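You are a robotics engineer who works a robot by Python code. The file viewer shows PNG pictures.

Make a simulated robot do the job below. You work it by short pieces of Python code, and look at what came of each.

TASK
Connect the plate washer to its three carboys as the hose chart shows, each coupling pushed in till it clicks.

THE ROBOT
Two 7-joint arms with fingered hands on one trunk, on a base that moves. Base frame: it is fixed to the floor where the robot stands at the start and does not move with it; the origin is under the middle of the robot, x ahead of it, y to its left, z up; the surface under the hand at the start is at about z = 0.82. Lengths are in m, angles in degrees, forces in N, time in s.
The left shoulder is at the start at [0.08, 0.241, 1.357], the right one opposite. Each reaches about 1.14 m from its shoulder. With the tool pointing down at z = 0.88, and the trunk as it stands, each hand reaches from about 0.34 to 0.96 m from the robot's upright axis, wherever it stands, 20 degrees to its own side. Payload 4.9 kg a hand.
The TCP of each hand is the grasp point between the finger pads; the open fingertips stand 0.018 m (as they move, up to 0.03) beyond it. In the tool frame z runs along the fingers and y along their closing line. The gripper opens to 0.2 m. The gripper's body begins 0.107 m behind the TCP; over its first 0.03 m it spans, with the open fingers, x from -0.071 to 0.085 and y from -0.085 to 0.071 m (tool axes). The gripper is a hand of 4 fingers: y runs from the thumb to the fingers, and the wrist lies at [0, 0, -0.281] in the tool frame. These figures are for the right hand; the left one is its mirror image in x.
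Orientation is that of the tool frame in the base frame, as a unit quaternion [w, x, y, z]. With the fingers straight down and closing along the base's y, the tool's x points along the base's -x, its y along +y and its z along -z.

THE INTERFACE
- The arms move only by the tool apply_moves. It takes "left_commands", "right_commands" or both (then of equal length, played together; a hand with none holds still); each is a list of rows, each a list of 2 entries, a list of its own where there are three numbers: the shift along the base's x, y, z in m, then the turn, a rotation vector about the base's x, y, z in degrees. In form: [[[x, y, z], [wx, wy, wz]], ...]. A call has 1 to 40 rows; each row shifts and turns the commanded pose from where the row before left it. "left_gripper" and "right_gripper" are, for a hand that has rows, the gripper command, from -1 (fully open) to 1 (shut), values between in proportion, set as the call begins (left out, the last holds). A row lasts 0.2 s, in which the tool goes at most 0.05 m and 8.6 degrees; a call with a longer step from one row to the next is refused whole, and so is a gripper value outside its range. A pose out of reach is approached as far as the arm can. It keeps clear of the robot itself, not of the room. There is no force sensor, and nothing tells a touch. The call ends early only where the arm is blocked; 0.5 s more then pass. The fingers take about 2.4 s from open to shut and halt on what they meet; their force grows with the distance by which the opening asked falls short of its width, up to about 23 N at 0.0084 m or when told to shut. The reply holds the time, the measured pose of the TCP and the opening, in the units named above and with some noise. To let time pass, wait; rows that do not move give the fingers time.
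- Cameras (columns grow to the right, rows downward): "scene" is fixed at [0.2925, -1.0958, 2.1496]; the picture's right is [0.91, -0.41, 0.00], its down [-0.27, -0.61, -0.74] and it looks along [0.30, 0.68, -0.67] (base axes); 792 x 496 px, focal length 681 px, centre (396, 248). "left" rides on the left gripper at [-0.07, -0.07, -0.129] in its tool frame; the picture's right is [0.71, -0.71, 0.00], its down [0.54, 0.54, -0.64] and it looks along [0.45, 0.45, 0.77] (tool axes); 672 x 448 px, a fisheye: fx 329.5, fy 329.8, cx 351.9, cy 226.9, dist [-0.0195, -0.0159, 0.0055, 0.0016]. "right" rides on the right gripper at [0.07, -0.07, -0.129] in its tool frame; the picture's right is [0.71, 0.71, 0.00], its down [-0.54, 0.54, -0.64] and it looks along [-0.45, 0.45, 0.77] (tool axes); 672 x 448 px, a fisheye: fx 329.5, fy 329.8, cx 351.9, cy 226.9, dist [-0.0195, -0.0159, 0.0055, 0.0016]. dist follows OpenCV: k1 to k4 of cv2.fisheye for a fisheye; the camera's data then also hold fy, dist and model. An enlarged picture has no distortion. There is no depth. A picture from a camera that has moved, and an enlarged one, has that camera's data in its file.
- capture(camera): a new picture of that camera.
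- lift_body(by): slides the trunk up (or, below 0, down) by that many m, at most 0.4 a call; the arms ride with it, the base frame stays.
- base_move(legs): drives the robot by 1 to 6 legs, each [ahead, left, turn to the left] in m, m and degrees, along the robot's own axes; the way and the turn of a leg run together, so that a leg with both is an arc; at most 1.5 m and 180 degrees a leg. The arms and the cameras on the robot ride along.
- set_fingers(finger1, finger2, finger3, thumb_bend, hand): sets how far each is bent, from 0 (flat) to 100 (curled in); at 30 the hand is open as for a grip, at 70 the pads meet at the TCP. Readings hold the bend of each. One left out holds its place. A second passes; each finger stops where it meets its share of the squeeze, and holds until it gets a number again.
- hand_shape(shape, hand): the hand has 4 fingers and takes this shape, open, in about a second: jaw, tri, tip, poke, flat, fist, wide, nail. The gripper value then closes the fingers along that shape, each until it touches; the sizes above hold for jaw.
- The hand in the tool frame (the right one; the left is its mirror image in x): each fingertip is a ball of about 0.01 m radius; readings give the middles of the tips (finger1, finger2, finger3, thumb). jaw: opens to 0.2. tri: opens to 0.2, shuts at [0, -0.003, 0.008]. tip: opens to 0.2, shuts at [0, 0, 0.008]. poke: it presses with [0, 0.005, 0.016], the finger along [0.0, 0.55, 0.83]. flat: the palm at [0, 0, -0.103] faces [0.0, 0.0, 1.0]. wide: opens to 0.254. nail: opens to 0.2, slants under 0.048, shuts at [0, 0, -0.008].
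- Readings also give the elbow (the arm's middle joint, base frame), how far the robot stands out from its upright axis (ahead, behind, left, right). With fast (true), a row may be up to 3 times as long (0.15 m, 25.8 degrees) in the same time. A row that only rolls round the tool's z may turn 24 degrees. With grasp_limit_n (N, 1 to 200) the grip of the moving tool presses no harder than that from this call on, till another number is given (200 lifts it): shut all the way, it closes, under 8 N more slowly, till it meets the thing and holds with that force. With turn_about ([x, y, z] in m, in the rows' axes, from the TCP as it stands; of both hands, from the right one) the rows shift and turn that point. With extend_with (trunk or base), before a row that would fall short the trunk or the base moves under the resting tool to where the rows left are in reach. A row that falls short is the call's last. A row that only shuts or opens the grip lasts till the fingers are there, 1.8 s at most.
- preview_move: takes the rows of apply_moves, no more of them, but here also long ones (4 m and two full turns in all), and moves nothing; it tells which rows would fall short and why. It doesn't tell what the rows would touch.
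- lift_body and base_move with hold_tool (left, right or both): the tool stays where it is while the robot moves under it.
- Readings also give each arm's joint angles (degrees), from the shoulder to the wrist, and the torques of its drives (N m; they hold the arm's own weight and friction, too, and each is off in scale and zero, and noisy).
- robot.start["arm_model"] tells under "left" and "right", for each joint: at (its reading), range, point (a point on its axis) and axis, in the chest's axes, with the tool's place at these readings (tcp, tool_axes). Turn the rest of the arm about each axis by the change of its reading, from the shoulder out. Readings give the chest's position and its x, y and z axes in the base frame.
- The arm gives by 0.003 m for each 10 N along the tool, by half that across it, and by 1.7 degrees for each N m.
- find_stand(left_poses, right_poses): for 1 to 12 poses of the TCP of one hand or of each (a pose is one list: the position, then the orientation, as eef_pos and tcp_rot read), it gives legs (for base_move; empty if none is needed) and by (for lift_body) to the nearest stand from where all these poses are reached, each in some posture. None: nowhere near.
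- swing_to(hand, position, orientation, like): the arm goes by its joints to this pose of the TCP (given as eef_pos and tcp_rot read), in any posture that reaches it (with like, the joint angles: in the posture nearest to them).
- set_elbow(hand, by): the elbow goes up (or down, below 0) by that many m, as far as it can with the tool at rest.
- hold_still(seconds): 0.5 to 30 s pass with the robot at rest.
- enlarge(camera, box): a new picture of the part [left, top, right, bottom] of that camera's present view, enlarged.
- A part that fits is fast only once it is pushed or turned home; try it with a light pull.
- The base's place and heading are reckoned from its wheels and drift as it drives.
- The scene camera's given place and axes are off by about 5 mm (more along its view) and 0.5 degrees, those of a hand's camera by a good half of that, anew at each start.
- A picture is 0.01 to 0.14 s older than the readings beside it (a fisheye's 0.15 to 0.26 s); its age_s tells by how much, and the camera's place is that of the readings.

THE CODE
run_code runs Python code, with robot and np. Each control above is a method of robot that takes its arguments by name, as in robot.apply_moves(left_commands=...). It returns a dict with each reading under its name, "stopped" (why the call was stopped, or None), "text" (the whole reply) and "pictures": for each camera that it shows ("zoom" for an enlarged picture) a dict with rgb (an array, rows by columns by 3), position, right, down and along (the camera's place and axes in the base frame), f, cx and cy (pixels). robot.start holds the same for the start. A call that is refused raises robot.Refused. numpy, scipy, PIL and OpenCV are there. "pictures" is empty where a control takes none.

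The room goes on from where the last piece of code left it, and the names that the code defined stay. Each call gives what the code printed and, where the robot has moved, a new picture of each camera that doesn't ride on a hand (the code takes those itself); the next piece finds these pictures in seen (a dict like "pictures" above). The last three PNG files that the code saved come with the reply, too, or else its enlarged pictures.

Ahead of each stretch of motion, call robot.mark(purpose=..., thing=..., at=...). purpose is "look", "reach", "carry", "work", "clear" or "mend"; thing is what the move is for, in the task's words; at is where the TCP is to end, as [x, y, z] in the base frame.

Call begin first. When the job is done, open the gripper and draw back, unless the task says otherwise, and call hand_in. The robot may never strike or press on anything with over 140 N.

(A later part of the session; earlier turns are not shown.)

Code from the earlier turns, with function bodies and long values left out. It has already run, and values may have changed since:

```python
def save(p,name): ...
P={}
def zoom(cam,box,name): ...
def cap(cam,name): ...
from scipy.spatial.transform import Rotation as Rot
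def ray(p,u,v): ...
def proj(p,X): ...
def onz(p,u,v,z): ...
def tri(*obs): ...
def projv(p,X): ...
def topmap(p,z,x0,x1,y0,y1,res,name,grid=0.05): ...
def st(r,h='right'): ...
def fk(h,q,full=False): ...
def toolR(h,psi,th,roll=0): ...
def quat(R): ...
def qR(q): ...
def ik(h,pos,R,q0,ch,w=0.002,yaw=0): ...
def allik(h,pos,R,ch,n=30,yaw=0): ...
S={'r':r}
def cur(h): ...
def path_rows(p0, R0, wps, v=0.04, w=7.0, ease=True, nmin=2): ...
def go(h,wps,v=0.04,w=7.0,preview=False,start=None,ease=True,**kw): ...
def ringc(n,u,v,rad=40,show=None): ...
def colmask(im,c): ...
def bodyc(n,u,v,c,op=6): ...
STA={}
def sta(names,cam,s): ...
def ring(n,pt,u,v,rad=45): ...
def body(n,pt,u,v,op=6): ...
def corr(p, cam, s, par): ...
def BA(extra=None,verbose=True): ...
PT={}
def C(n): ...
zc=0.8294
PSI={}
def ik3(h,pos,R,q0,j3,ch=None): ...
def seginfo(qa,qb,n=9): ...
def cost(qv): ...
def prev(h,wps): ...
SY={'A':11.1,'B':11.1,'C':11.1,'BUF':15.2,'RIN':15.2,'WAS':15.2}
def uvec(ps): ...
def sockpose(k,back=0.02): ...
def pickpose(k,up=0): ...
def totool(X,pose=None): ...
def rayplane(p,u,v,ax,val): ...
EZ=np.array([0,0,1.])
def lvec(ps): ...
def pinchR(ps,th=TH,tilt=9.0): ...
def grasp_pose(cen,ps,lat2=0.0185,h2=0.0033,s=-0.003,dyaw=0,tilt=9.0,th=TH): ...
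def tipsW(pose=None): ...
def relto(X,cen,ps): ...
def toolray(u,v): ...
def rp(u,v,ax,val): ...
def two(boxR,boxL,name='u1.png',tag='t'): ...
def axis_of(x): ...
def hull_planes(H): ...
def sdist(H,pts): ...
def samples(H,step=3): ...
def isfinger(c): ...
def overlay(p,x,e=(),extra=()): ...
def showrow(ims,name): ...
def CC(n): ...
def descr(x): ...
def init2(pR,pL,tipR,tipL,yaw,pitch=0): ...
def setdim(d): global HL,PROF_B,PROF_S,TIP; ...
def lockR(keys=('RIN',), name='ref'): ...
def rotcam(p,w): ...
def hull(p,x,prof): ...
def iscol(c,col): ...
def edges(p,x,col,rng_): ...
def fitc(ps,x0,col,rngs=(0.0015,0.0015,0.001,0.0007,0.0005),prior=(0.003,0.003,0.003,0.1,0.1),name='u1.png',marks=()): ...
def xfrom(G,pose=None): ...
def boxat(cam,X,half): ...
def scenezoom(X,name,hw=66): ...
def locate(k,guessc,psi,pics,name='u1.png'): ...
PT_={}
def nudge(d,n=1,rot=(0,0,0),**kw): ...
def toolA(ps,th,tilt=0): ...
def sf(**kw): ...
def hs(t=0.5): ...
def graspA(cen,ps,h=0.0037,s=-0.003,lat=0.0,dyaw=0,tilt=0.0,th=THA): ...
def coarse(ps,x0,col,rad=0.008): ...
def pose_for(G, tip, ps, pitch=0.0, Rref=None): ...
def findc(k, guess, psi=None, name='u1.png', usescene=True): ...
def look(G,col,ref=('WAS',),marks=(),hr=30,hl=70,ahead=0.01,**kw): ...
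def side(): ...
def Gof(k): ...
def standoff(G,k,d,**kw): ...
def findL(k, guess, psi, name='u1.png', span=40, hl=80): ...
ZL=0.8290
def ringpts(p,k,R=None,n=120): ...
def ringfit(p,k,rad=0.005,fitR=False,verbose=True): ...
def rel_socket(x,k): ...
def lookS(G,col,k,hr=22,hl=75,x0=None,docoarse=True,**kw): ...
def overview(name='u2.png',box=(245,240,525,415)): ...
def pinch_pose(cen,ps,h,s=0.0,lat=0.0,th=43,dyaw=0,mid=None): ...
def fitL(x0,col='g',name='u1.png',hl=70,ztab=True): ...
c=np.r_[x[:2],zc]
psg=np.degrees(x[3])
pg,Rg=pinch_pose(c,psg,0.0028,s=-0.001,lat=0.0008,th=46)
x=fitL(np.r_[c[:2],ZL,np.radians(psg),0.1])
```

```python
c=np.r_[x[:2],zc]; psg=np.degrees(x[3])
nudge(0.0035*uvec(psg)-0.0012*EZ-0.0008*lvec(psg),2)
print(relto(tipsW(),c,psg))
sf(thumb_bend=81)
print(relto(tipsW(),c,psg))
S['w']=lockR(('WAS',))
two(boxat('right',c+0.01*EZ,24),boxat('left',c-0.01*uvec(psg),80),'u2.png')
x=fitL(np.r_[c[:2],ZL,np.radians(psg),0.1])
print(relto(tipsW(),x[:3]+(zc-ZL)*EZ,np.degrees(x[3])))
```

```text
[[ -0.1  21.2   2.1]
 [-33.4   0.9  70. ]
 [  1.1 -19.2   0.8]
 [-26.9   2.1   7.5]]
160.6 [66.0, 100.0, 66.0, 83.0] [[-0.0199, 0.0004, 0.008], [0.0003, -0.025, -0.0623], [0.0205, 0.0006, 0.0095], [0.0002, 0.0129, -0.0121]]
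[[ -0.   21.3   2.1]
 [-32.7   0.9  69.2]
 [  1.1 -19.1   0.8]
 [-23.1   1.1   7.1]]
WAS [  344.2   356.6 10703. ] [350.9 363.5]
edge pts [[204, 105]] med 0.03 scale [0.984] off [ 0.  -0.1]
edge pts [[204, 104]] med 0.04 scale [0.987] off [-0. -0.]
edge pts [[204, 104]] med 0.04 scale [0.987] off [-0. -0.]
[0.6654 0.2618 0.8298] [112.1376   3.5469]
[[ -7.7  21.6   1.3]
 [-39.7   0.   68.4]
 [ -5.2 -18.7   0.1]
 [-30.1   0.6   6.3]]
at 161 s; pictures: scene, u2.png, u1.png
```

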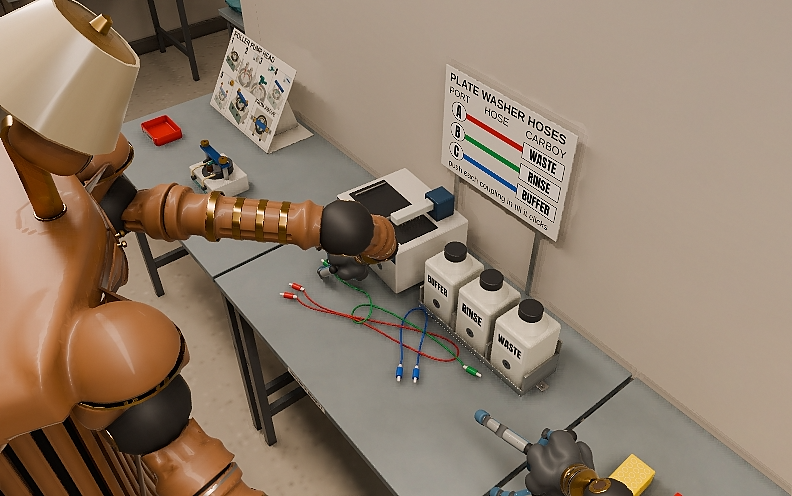

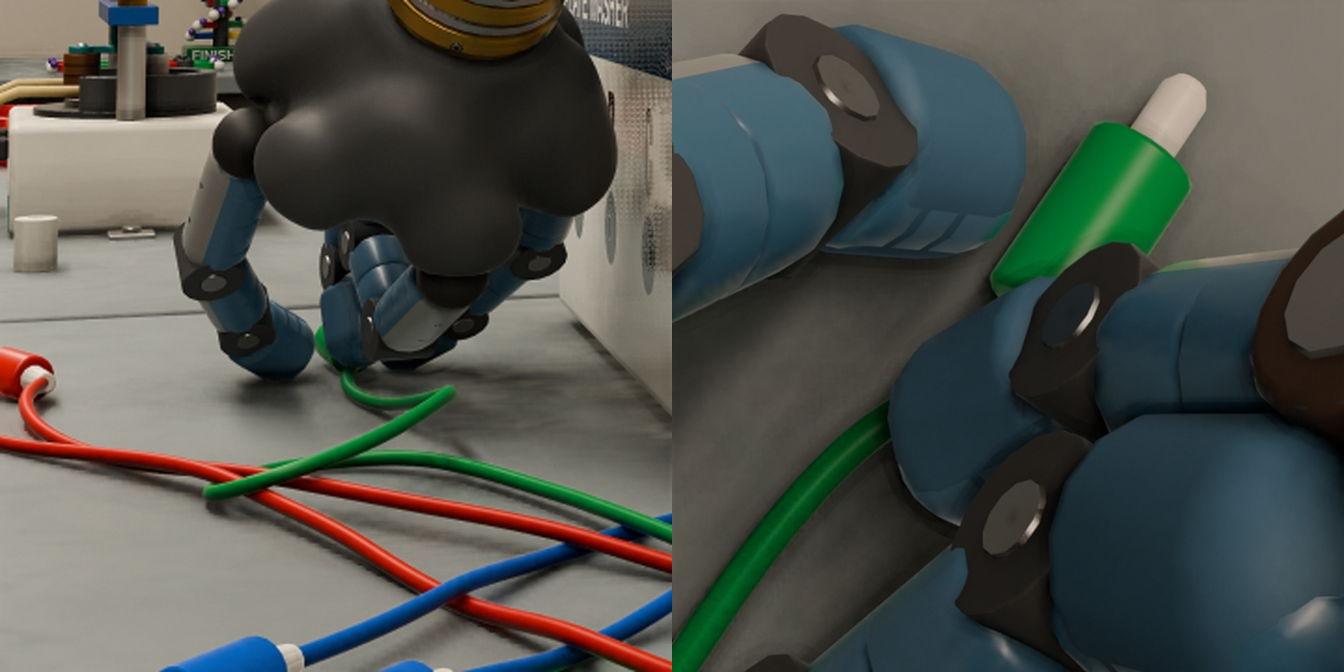

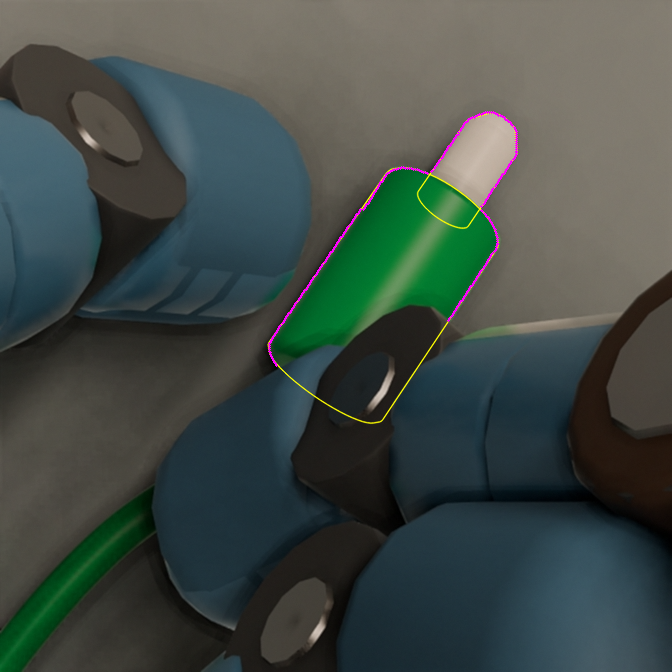

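```python
robot.mark(purpose='reach',thing='green hose coupling',at=cur('left')[0].tolist())
sf(finger1=68.2,finger3=68.2)
x=fitL(x)
print(relto(tipsW(),x[:3]+(zc-ZL)*EZ,np.degrees(x[3])))
two(boxat('right',c+0.01*EZ,24),boxat('left',c-0.01*uvec(psg),80),'u2.png')
```

```text
162.0 [68.0, 100.0, 67.0, 83.0] [[-0.0136, 0.0005, 0.0083], [-0.0001, -0.025, -0.0616], [0.0169, 0.0, 0.0102], [-0.0004, 0.0138, -0.0143]]
edge pts [[31, 0]] med 0.07 scale [1.001] off [ 0. -0.]
edge pts [[45, 0]] med 0.05 scale [1.] off [-0.  0.]
edge pts [[48, 0]] med 0.05 scale [1.] off [0. 0.]
[0.6669 0.2616 0.8336] [114.41    25.9839]
[[ -5.8  17.   -2.4]
 [-38.5   3.5  64.5]
 [ -4.2 -13.5  -3.4]
 [-31.4   3.9   3.7]]
at 162 s; pictures: scene, u1.png, u2.png
```

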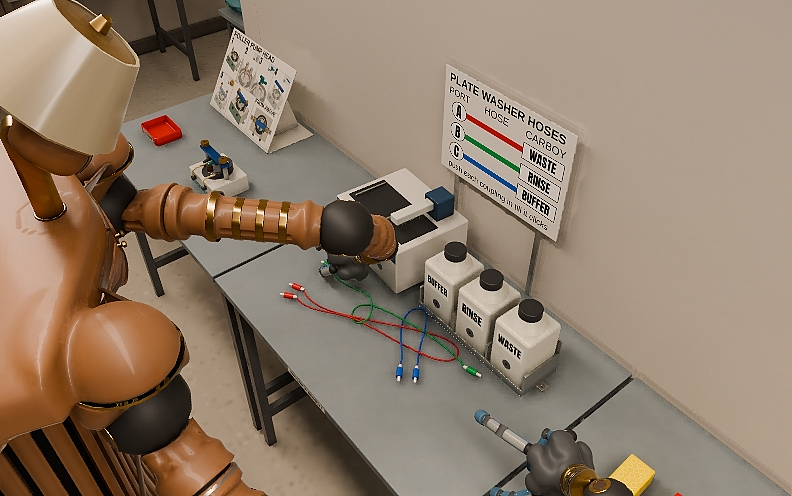

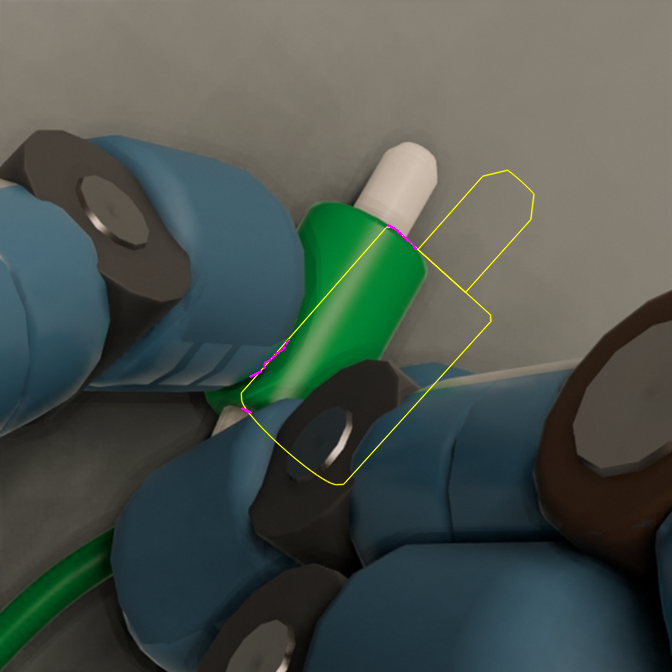

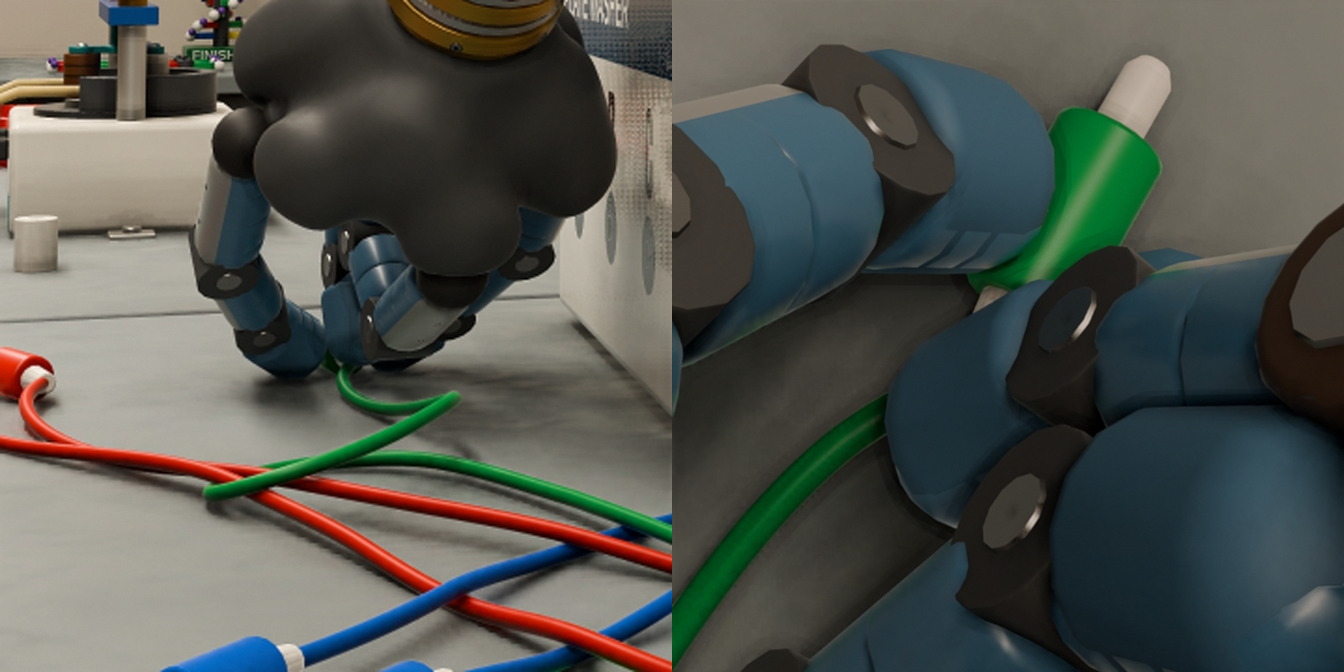

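```python
x=findL('g1',(0.663,0.260),116,span=12,name='u1.png',hl=70); print(relto(tipsW(),PT_['g1'],PSI['g1']))
x2=fitL(x,ztab=False,name='u2.png'); print(relto(tipsW(),x2[:3]+(zc-ZL)*EZ,np.degrees(x2[3])))
```

```text
edge pts [[120, 100]] med 0.04 scale [0.994] off [-0.  0.]
g1 [0.6625 0.2598 0.8294] 114.84313733923172
[[ -5.9  12.3   2.2]
 [-38.6  -1.   69.1]
 [ -4.5 -18.2   1.2]
 [-31.5  -0.7   8.3]]
edge pts [[120, 103]] med 0.04 scale [0.997] off [-0. -0.]
edge pts [[120, 103]] med 0.04 scale [0.999] off [-0. -0.]
edge pts [[119, 103]] med 0.04 scale [1.] off [-0.  0.]
[0.6628 0.2607 0.8274] [115.2306   0.901 ]
[[ -6.5  13.    3.8]
 [-39.3  -0.1  70.6]
 [ -5.3 -17.5   2.8]
 [-32.2   0.2   9.9]]
at 162 s; pictures: u1.png, u2.png
```

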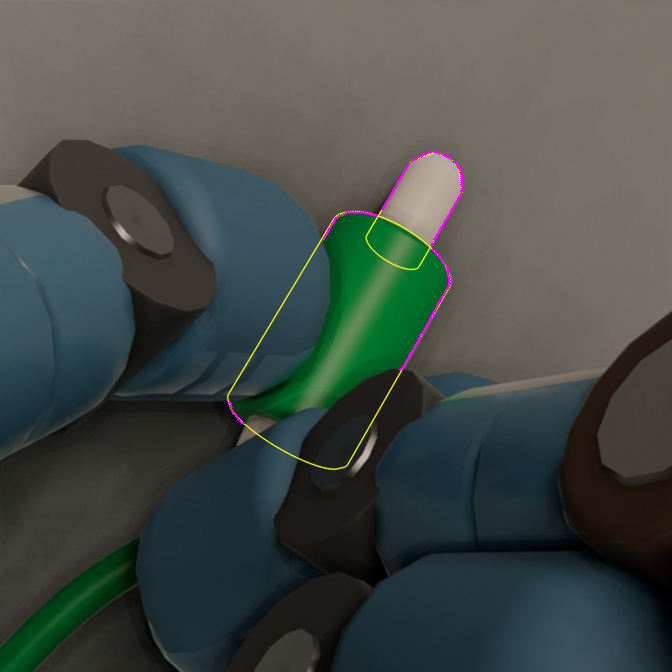

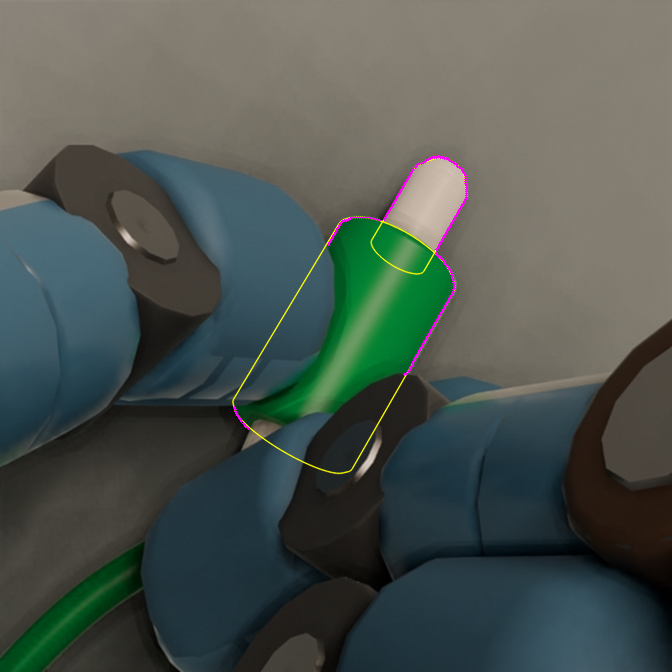

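```python
G=Gof('g1')
robot.mark(purpose='carry',thing='green hose coupling',at=(cur('left')[0]+0.010*EZ).tolist())
nudge(0.010*EZ,3); print(S['r']['left_bend'],S['r']['left_fingertips'])
S['w']=lockR(('WAS',))
x0=xfrom(G); two(boxat('right',x0[:3],24),boxat('left',x0[:3],70),'u2.png')
x=fitL(x0,ztab=False); print(relto(tipsW(),x[:3],np.degrees(x[3])))
```

```text
[69.0, 100.0, 67.0, 82.0] [[-0.0136, -0.0007, 0.0082], [-0.0001, -0.025, -0.0616], [0.0165, 0.0016, 0.0092], [-0.0004, 0.0138, -0.0143]]
WAS [  343.9   356.2 10735. ] [350.7 362.7]
edge pts [[95, 102]] med 0.04 scale [0.995] off [0. 0.]
edge pts [[95, 102]] med 0.03 scale [0.998] off [-0. -0.]
edge pts [[96, 102]] med 0.03 scale [0.999] off [-0. -0.]
[0.6663 0.2627 0.8375] [112.9183   1.8404]
[[ -5.6  16.    5.9]
 [-38.5   1.6  71.8]
 [ -5.8 -14.1   3.4]
 [-31.5   2.2  11.1]]
at 163 s; pictures: scene, u2.png, u1.png
```

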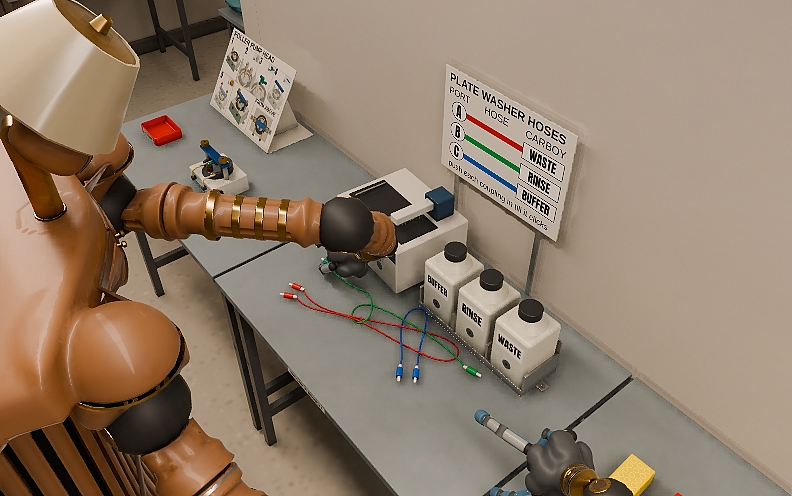

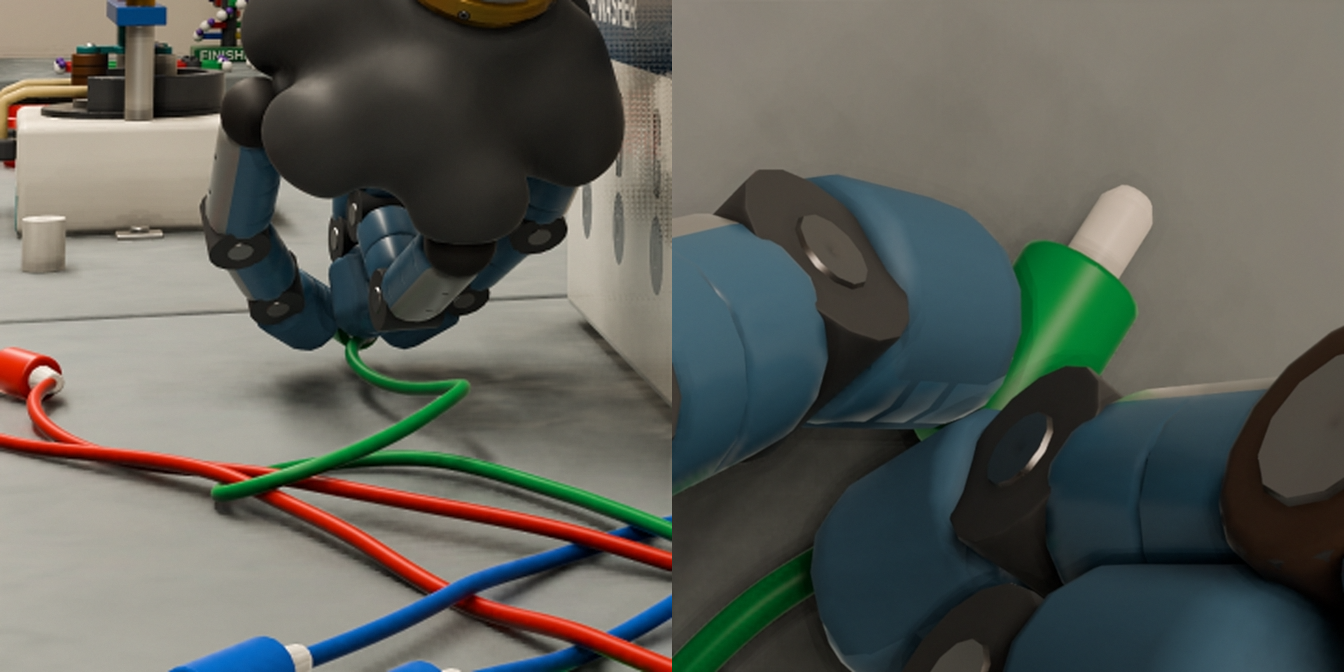

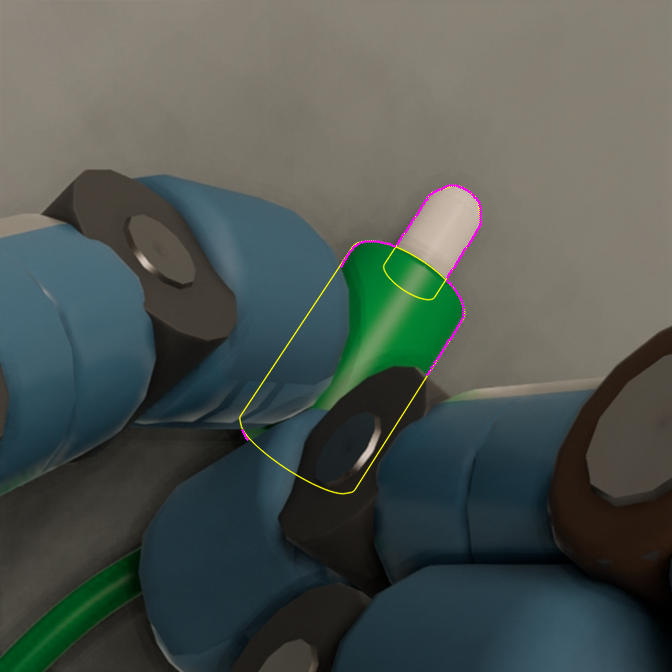

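```python
def Gfromx(x):
    p_,R_=cur('left'); return (R_.T@(x[:3]-p_),R_.T@axis_of(x))
def yawed(G,cen,ps):
    # hand pose, turned about the vertical only, that puts the held coupling's centre at cen with heading ps
    p_,R_=cur('left'); a=R_@G[1]; d=np.radians(ps)-np.arctan2(a[1],a[0])
    R=Rot.from_rotvec([0,0,d]).as_matrix()@R_; return np.array(cen)-R@G[0],R
def pg_(G): print('G centre',(G[0]*1000).round(1),'axis',G[1].round(3))
G=Gfromx(x); pg_(G)
w1=yawed(G,[0.678,0.248,0.839],62)
robot.mark(purpose='carry',thing='green hose coupling',at=w1[0].tolist())
r=go('left',[w1],v=0.012,w=6); print(S['r']['left_bend'],S['r']['left_fingertips'])
S['w']=lockR(('WAS',))
x0=xfrom(G); two(boxat('right',x0[:3],24),boxat('left',x0[:3],70),'u2.png')
x=fitL(x0,ztab=False); print(relto(tipsW(),x[:3],np.degrees(x[3]))); pg_(Gfromx(x))
```

```text
G centre [ 2.6 -0.2 16. ] axis [ 0.023 -0.718  0.695]
[70.0, 100.0, 66.0, 82.0] [[-0.0114, 0.0015, 0.0071], [-0.0001, -0.025, -0.0616], [0.0179, 0.0012, 0.0105], [-0.0005, 0.0143, -0.0128]]
WAS [  343.3   356.4 10689. ] [350.3 363. ]
edge pts [[80, 110]] med 0.04 scale [0.997] off [-0. -0.]
edge pts [[80, 110]] med 0.04 scale [0.998] off [-0. -0.]
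edge pts [[81, 111]] med 0.04 scale [0.999] off [-0. -0.]
[0.6792 0.2486 0.8365] [70.8424  3.9544]
[[ -7.1  15.7   7.6]
 [-39.1   8.1  74.5]
 [ -8.3 -13.7   5.3]
 [-31.5   7.9  12.3]]
G centre [ 3.2  0.5 18.9] axis [-0.132 -0.739  0.661]
at 165 s; pictures: scene, u2.png, u1.png
```

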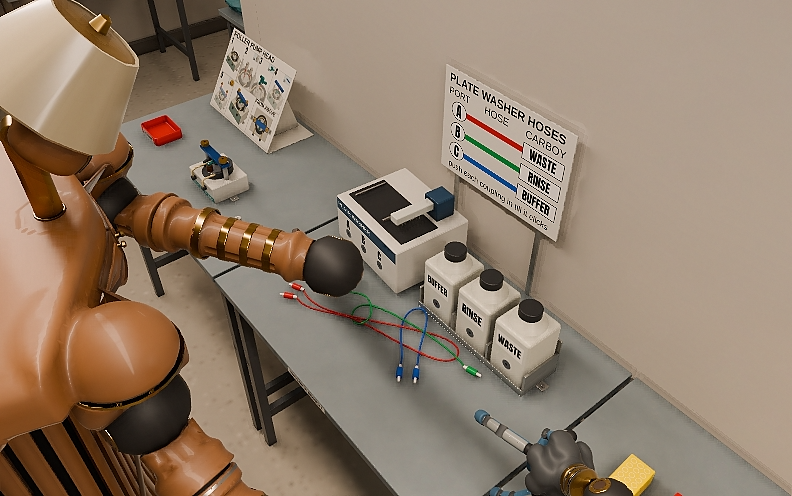

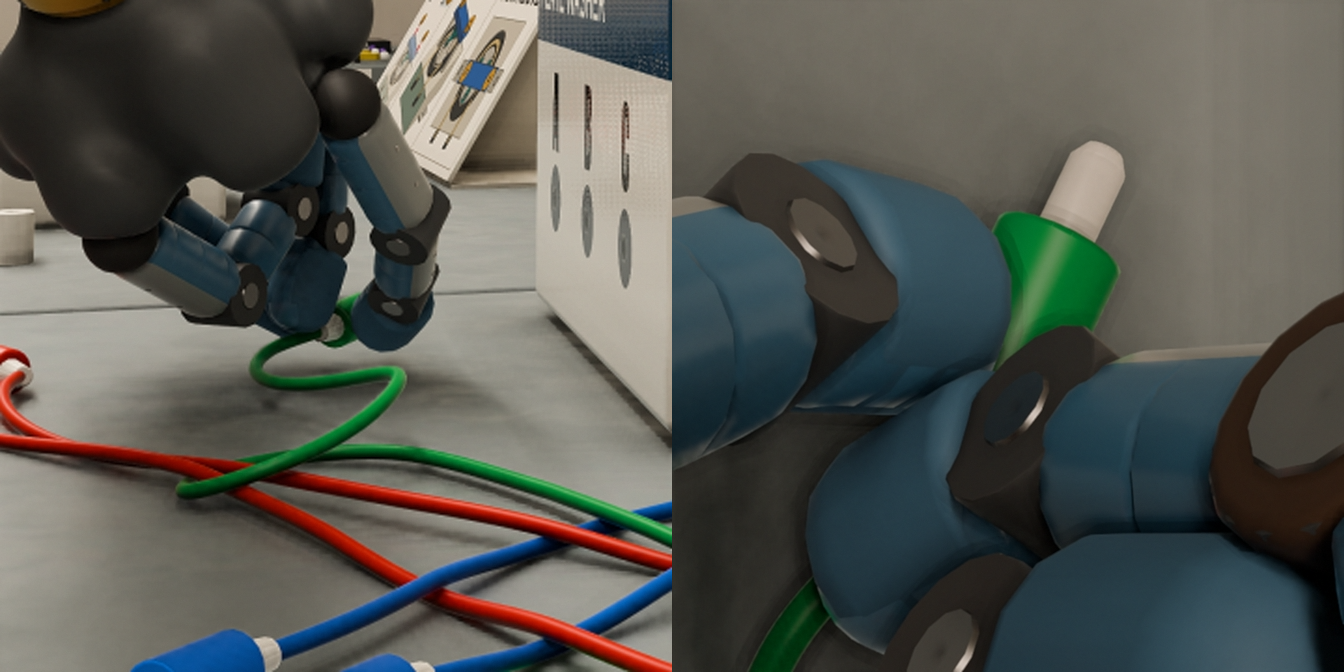

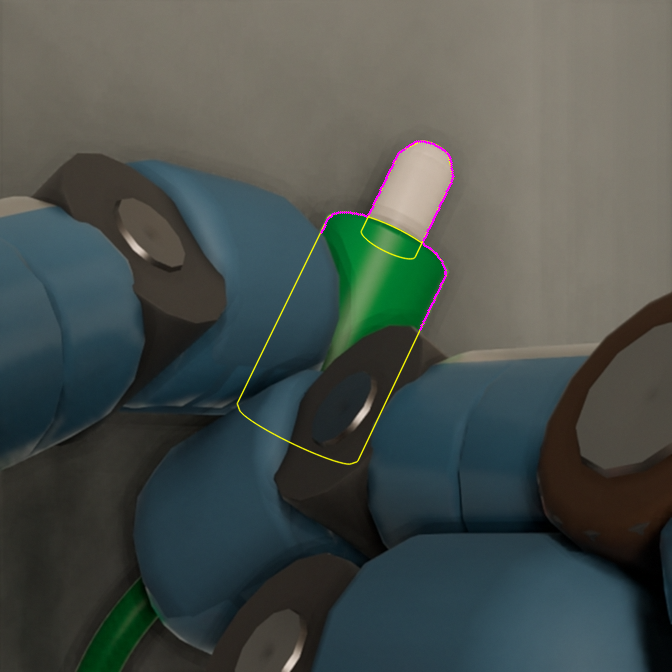

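```python
G=Gfromx(x)
p_,R_=cur('left'); T=tipsW(); hz=(T[0,2]+T[2,2])/2-zc; print('tips h',hz*1000)
dz=0.0018-hz
xc=xfrom(G)
def about(piv,newpiv,dpsi,pose=None):
    p_,R_=pose or cur('left'); Q=Rot.from_rotvec([0,0,np.radians(dpsi)]).as_matrix(); return np.array(newpiv)+Q@(p_-piv),Q@R_
m=(T[0]+T[2])/2
w1=about(m,np.r_[m[:2]+[0.002,-0.003],m[2]+dz],-8)
w2=about(m,np.r_[0.690,0.226,m[2]+dz],-60)
robot.mark(purpose='carry',thing='green hose coupling',at=w2[0].tolist())
r=go('left',[w1,w2],v=0.008,w=6); print(S['r']['left_bend'],S['r']['left_fingertips'])
T=tipsW(); print('tips h',(T[[0,2],2]-zc)*1000)
S['w']=lockR(('WAS',))
x0=xfrom(G); x0[2]=zc; two(boxat('right',x0[:3],24),boxat('left',x0[:3],70),'u2.png')
x=findL('g1',x0[:2],np.degrees(x0[3])+5,span=20,hl=70); print(relto(tipsW(),PT_['g1'],PSI['g1'])); pg_(Gof('g1'))
```

```text
tips h 13.573947562666056
[70.0, 100.0, 66.0, 82.0] [[-0.0108, 0.0004, 0.0073], [-0.0001, -0.025, -0.0616], [0.0187, -0.0015, 0.0095], [-0.0005, 0.0143, -0.0128]]
tips h [3.3229 3.1242]
WAS [  344.2   356.7 10693. ] [350.8 362.7]
edge pts [[83, 110]] med 0.04 scale [1.] off [-0.  0.]
g1 [0.6962 0.227  0.8294] 16.520755545023018
[[ -2.6  14.3   3.3]
 [-35.8  10.9  69.6]
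 [ -6.5 -15.1   3.1]
 [-28.4   9.7   7.4]]
G centre [ 2.5 -1.3 13.8] axis [-0.226 -0.68   0.697]
at 168 s; pictures: scene, u2.png, u1.png
```

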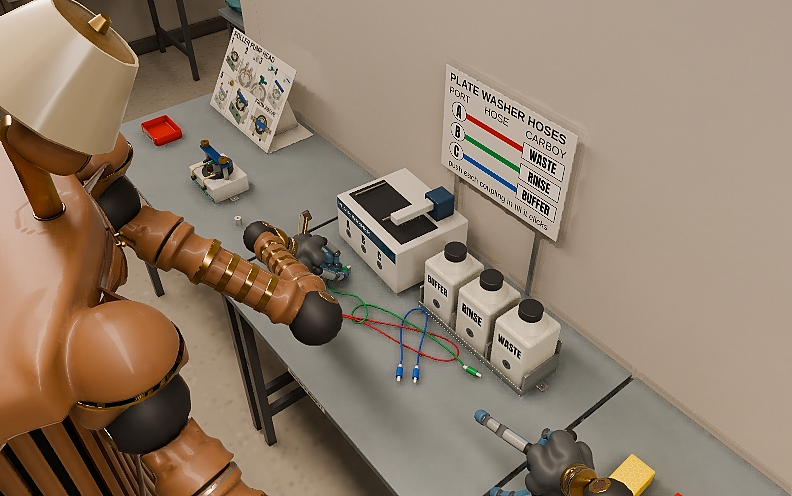

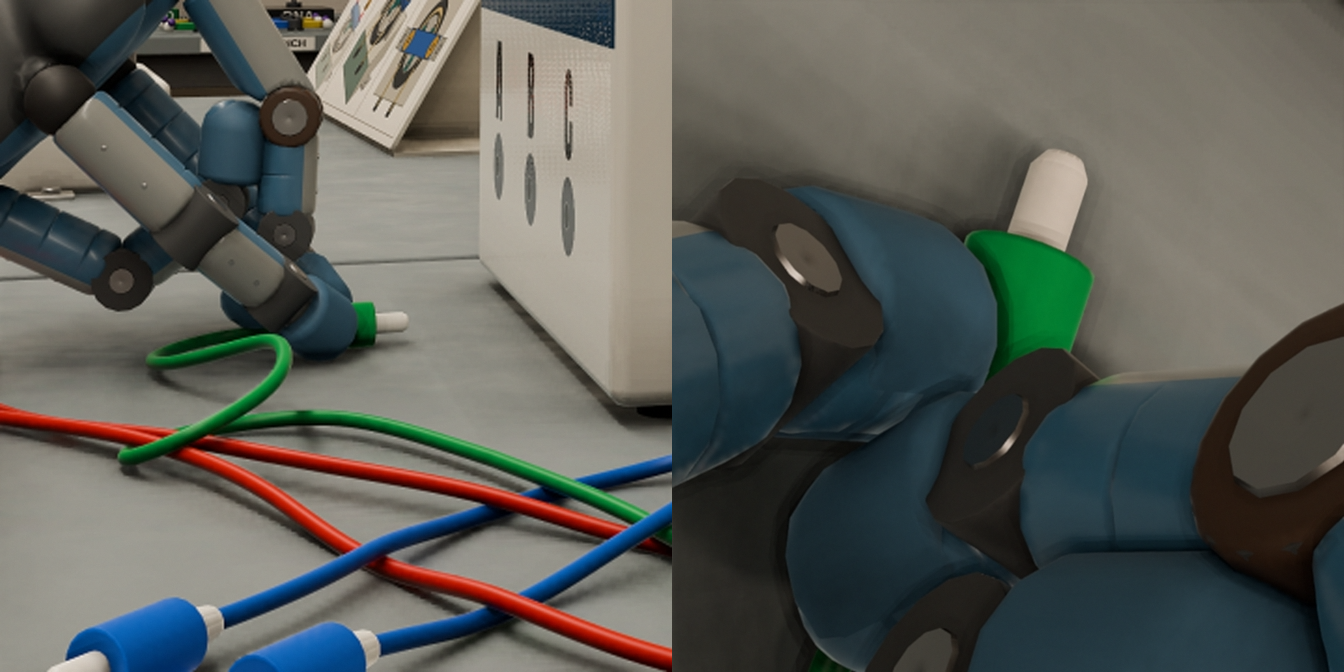

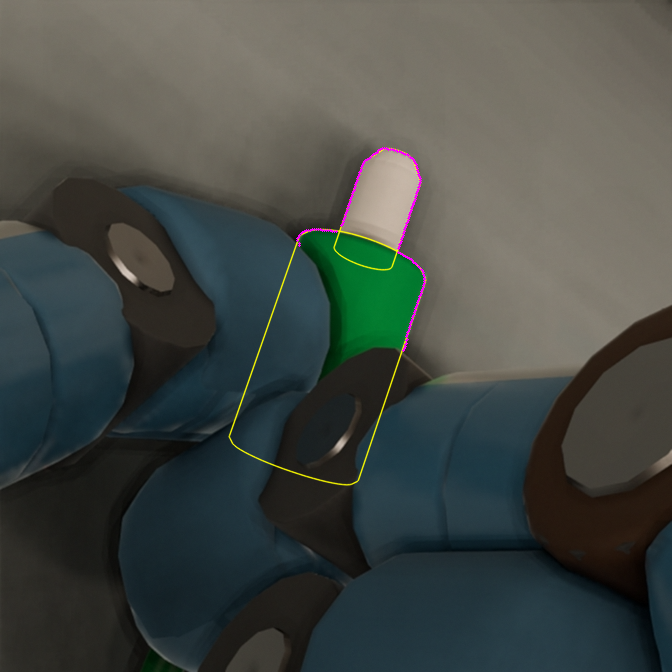

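```python
nudge(-0.0012*EZ,1); T=tipsW(); print('tips h',(T[[0,2],2]-zc)*1000)
G=Gof('g1'); G=(G[0],G[1])
x,G=look(G,'g',hr=24)
```

```text
tips h [2.9233 2.7537]
WAS [  343.9   356.7 10699. ] [349.8 362.4]
coarse shift [ 1.4  0.9 -0.9] [0.0012, 0.0012]
edge pts [[32, 24], [85, 110]] med 0.04 scale [0.99  0.996] off [ 0.7 -0.3  0.5 -0.6]
centre [0.6954 0.2272 0.8283] yaw 16.9 pitch 0.5 | tool: centre [ 2.5 -0.2 13.6] axis [-0.235 -0.684  0.69 ]
tips [[-1.7, 14.1, 4.0], [-5.8, -15.3, 3.8]] t 168.7
at 169 s; pictures: scene, u1.png
```

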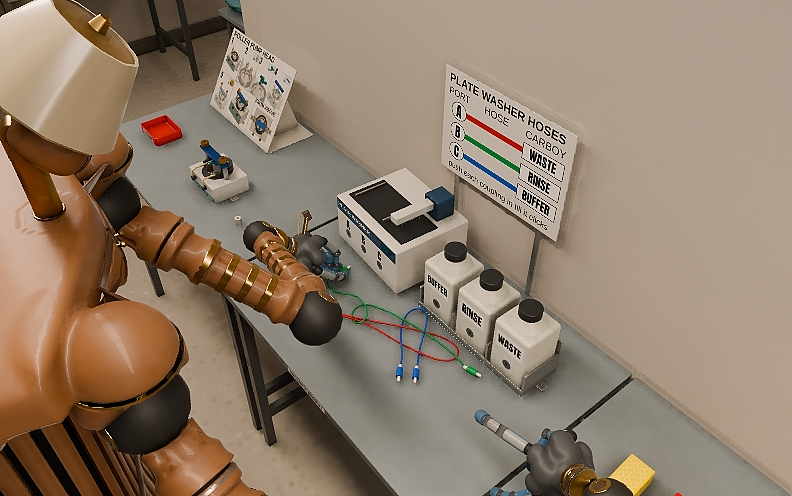

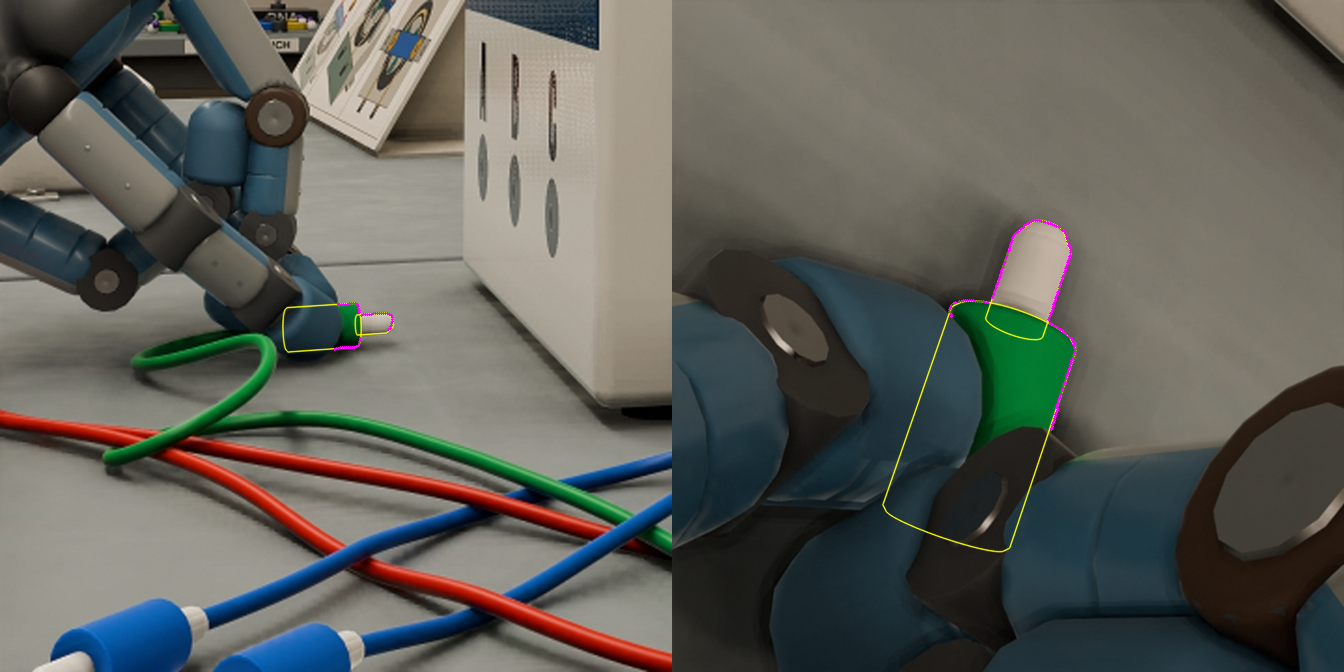

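```python
pS,RS=pose_for(G,PT['B']-0.010*uvec(SY['B'])+0.001*EZ,12.0,Rref=cur('left')[1])
p0=cur('left')[0]
robot.mark(purpose='carry',thing='green hose coupling to port B',at=pS.tolist())
r=go('left',[(p0+0.55*(pS-p0)*np.array([0.5,0.5,1.2]),RS),(pS,RS)],v=0.018,w=6); print(S['r']['left_bend'],S['r']['left_fingertips'])
x,G=lookS(G,'g','B')
```

```text
[70.0, 100.0, 66.0, 82.0] [[-0.0108, 0.0004, 0.0073], [0.0008, -0.0245, -0.0599], [0.019, 0.0003, 0.0106], [0.0002, 0.0136, -0.0134]]
ring B shift mm [-1.3 -3. ] scale% 2.6 score 0.91
ring B shift mm [-2.1 -4.9] scale% 6.4 score 0.87
coarse shift [ 1.2 -2.6 -1.5] [0.0003, 0.0003]
edge pts [[36, 20], [82, 100]] med 0.03 scale [1.    0.995] off [-0.2  0.1 -0.2  0.2]
centre [0.7288 0.2231 0.8759] yaw 10.5 pitch 1.0 | tool: centre [ 5.5  1.5 14.8] axis [-0.209 -0.701  0.682]
tips [[-1.0, 16.9, 6.0], [-4.9, -12.7, 3.9]] t 170.3
TIP vs B along -11.0 left -5.0 up -0.0 | dyaw -0.6 pitch 1.0
at 170 s; pictures: scene, u1.png
```

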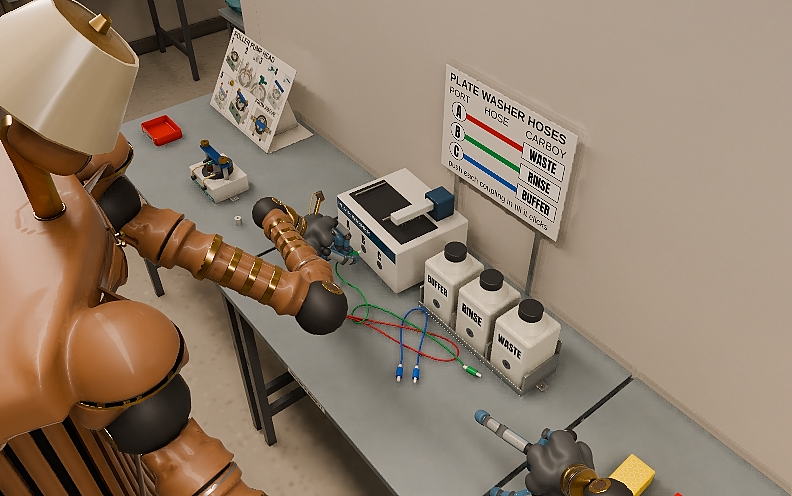

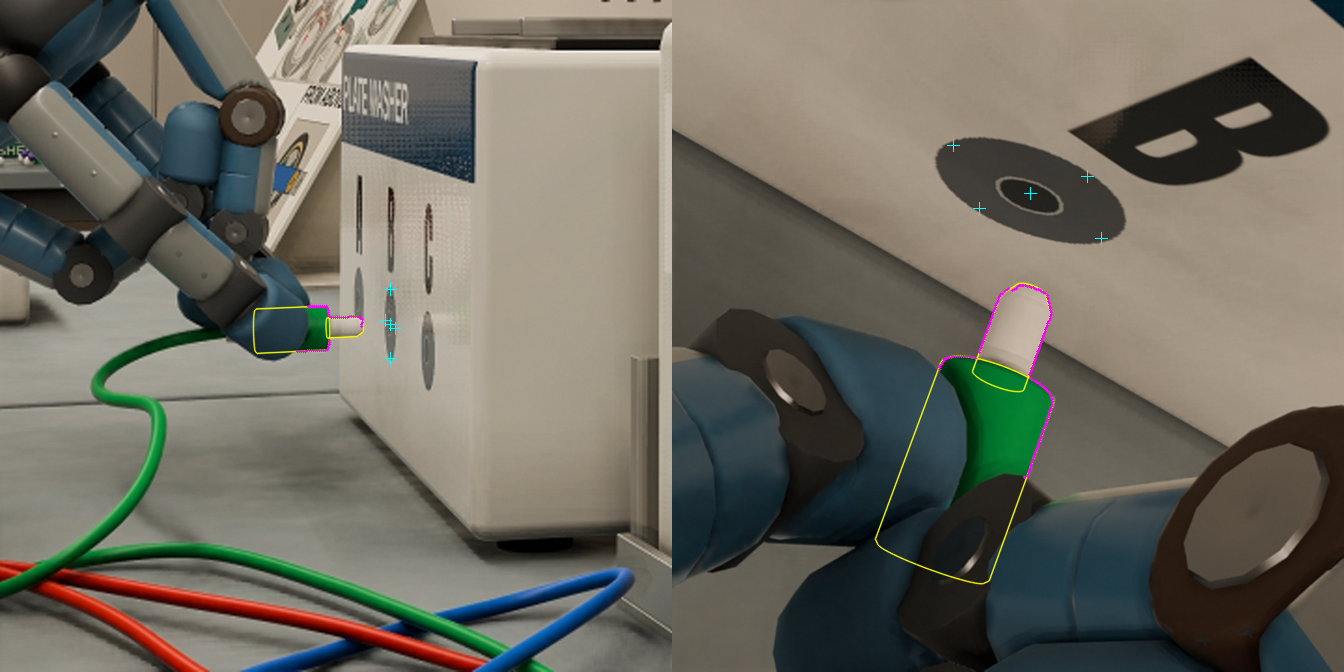

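```python
def toward(x,k,along,left=0.0,up=0.0):
    tip=x[:3]+TIP*axis_of(x); return PT[k]+along*uvec(SY[k])+left*lvec(SY[k])+up*EZ-tip
d=toward(x,'B',-0.0035); print(d)
nudge(d,3); print(S['r']['left_bend'],S['r']['left_fingertips'])
x,G=lookS(G,'g','B',hl=60)
```

```text
[0.0064 0.0064 0.    ]
[70.0, 100.0, 66.0, 82.0] [[-0.0108, 0.0004, 0.0073], [0.0008, -0.0245, -0.0599], [0.019, 0.0003, 0.0106], [-0.0006, 0.0144, -0.014]]
ring B shift mm [-1.4 -2.9] scale% 2.3 score 0.88
ring B shift mm [-3.3 -4.1] scale% 6.2 score 0.75
coarse shift [ 2.6 -0.4  2. ] [0.0005, 0.0005]
edge pts [[34, 18], [97, 119]] med 0.03 scale [0.999 1.   ] off [-0.  0. -0.  0.]
centre [0.7362 0.2286 0.8765] yaw 10.9 pitch 1.6 | tool: centre [ 6.5 -0.2 14.4] axis [-0.218 -0.707  0.672]
tips [[-1.6, 18.1, 4.5], [-5.7, -11.6, 2.3]] t 171.3
TIP vs B along -2.7 left -0.9 up 0.9 | dyaw -0.2 pitch 1.6
at 171 s; pictures: scene, u1.png
```

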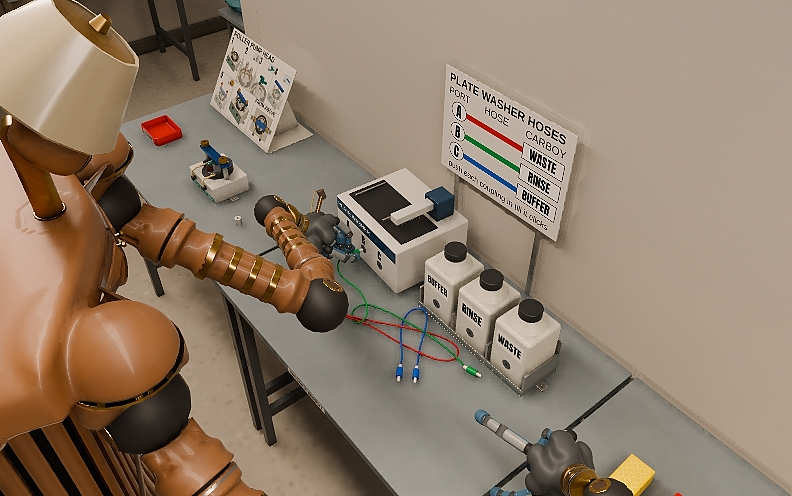

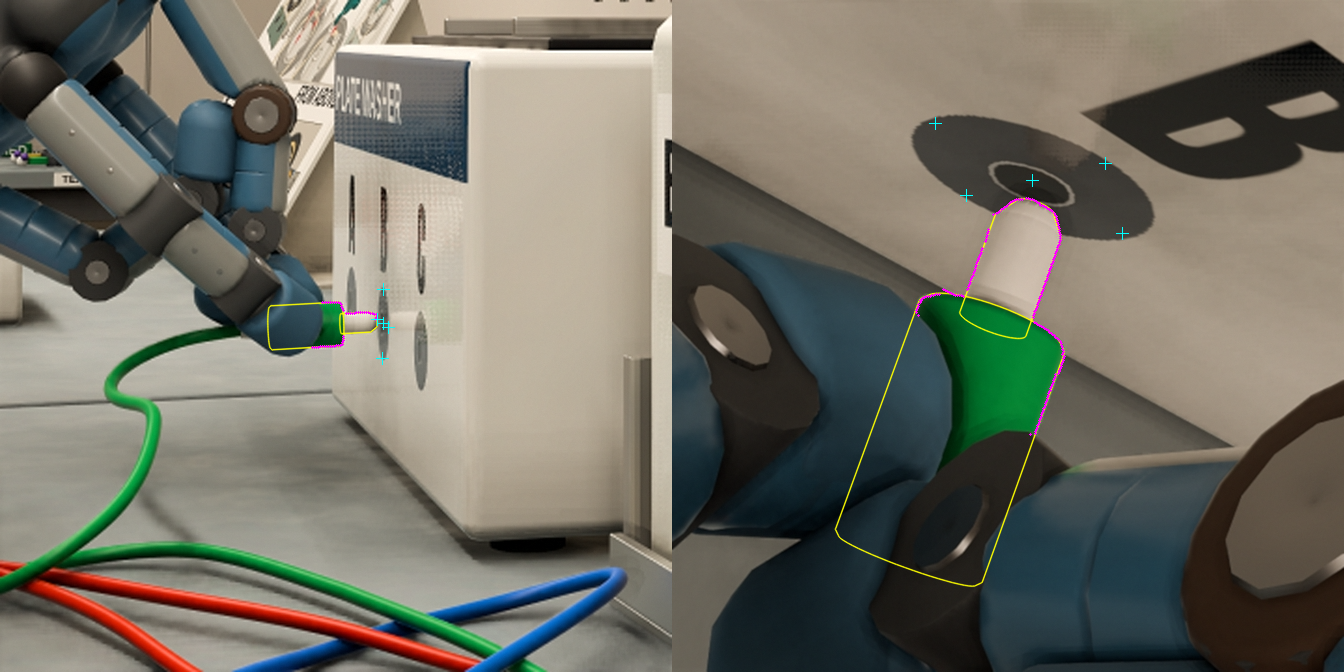

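```python
d=toward(x,'B',0.005,up=0.0002); print(d)
robot.mark(purpose='work',thing='green hose coupling into port B',at=(cur('left')[0]+toward(x,'B',0.013)).tolist())
nudge(d,4); print(S['r']['left_bend'],S['r']['left_fingertips'])
x0=x.copy(); x0[:3]+=d
x,G=lookS(G,'g','B',hl=60,x0=x0)
```

```text
[ 0.0074  0.0023 -0.0007]
[70.0, 100.0, 66.0, 82.0] [[-0.01, 0.0013, 0.006], [0.0008, -0.0245, -0.0599], [0.0189, 0.0015, 0.01], [-0.0004, 0.0143, -0.0133]]
ring B shift mm [-1.2 -2.9] scale% 2.8 score 0.8
ring B shift mm [-3.1 -5. ] scale% 6.8 score 0.59
coarse shift [-1.3  0.5  0.1] [0.0006, 0.0006]
edge pts [[35, 15], [88, 73]] med 0.01 scale [1.    0.997] off [-0.  0. -0.  0.]
centre [0.7407 0.2312 0.8752] yaw 9.4 pitch 3.4 | tool: centre [ 6.9  1.8 15.5] axis [-0.19  -0.733  0.653]
tips [[-3.0, 17.8, 7.0], [-5.9, -11.0, 4.1]] t 172.4
TIP vs B along 2.2 left 0.1 up 0.4 | dyaw -1.7 pitch 3.4
at 172 s; pictures: scene, u1.png
```

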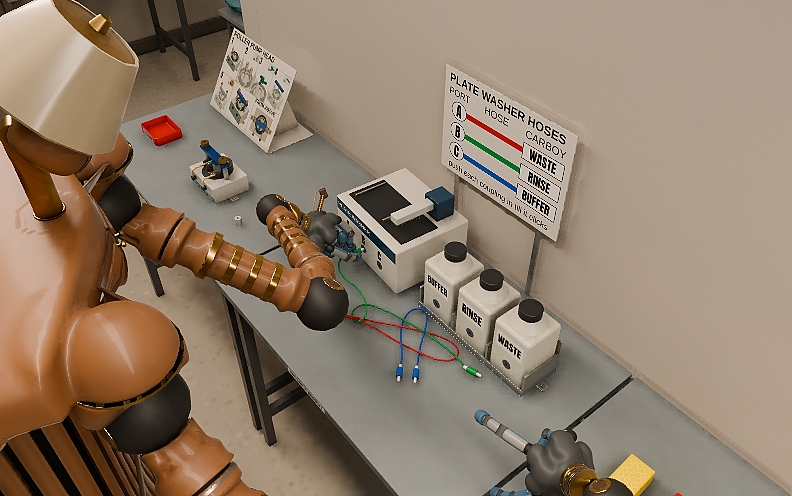

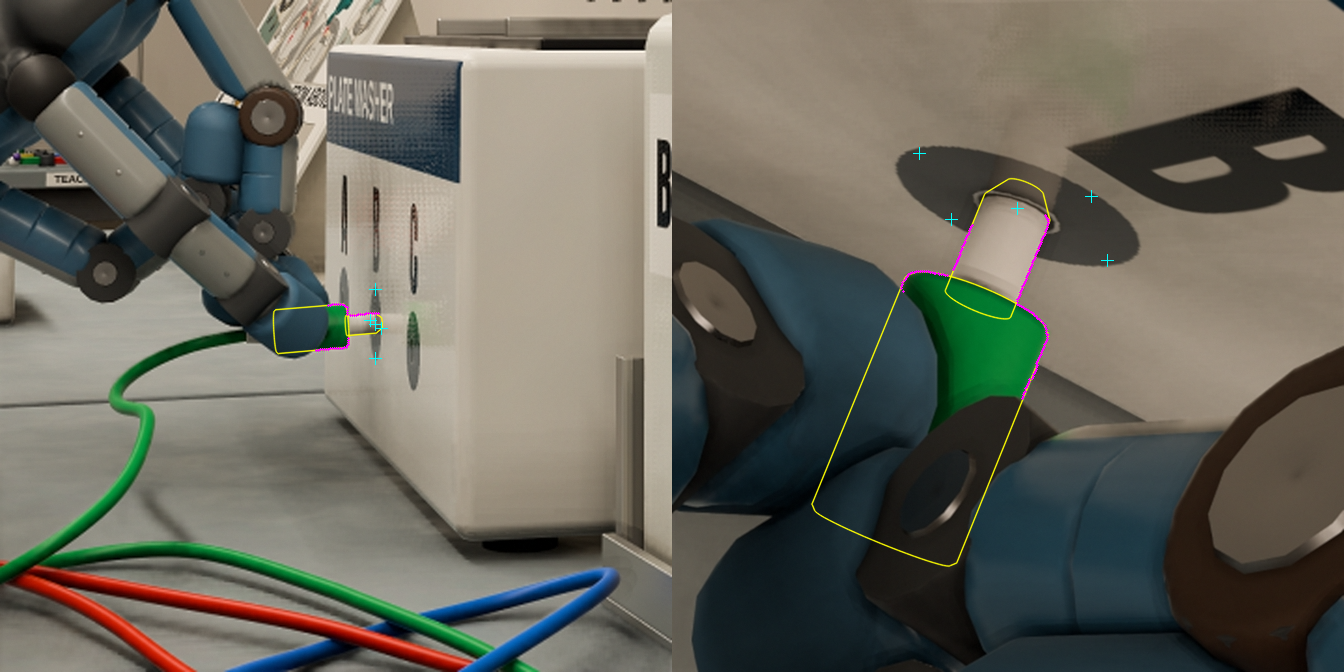

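```python
pa=cur('left')[0]
d=0.006*uvec(SY['B'])+0.0004*EZ-0.0003*lvec(SY['B'])
nudge(d,3); print(S['r']['left_bend'],S['r']['left_fingertips'],relto(cur('left')[0][None],pa,SY['B']))
x0=x.copy(); x0[:3]+=d*0.8
x,G=lookS(G,'g','B',hl=60,x0=x0)
```

```text
[66.0, 100.0, 70.0, 82.0] [[-0.0181, -0.0034, 0.0106], [0.0008, -0.0245, -0.0599], [0.011, -0.0033, 0.0069], [-0.0001, 0.0143, -0.0135]] [[ 7.4 -2.2 -0.2]]
ring B shift mm [-1.2 -2.8] scale% 3.7 score 0.81
ring B shift mm [-2.6 -3.3] scale% 6.8 score 0.55
coarse shift [-4.6  4.4 -4.9] [0.0001, 0.0001]
edge pts [[68, 16], [61, 0]] med 0.08 scale [1.003 0.99 ] off [ 0.2 -0.   0.1 -0.2]
centre [0.7412 0.2363 0.8706] yaw 9.9 pitch 12.4 | tool: centre [ 1.3 10.2 13.4] axis [-0.195 -0.827  0.527]
tips [[11.3, 17.5, 11.5], [2.9, -10.5, 14.1]] t 173.5
TIP vs B along 3.1 left 5.3 up -0.3 | dyaw -1.2 pitch 12.4
at 174 s; pictures: scene, u1.png
```

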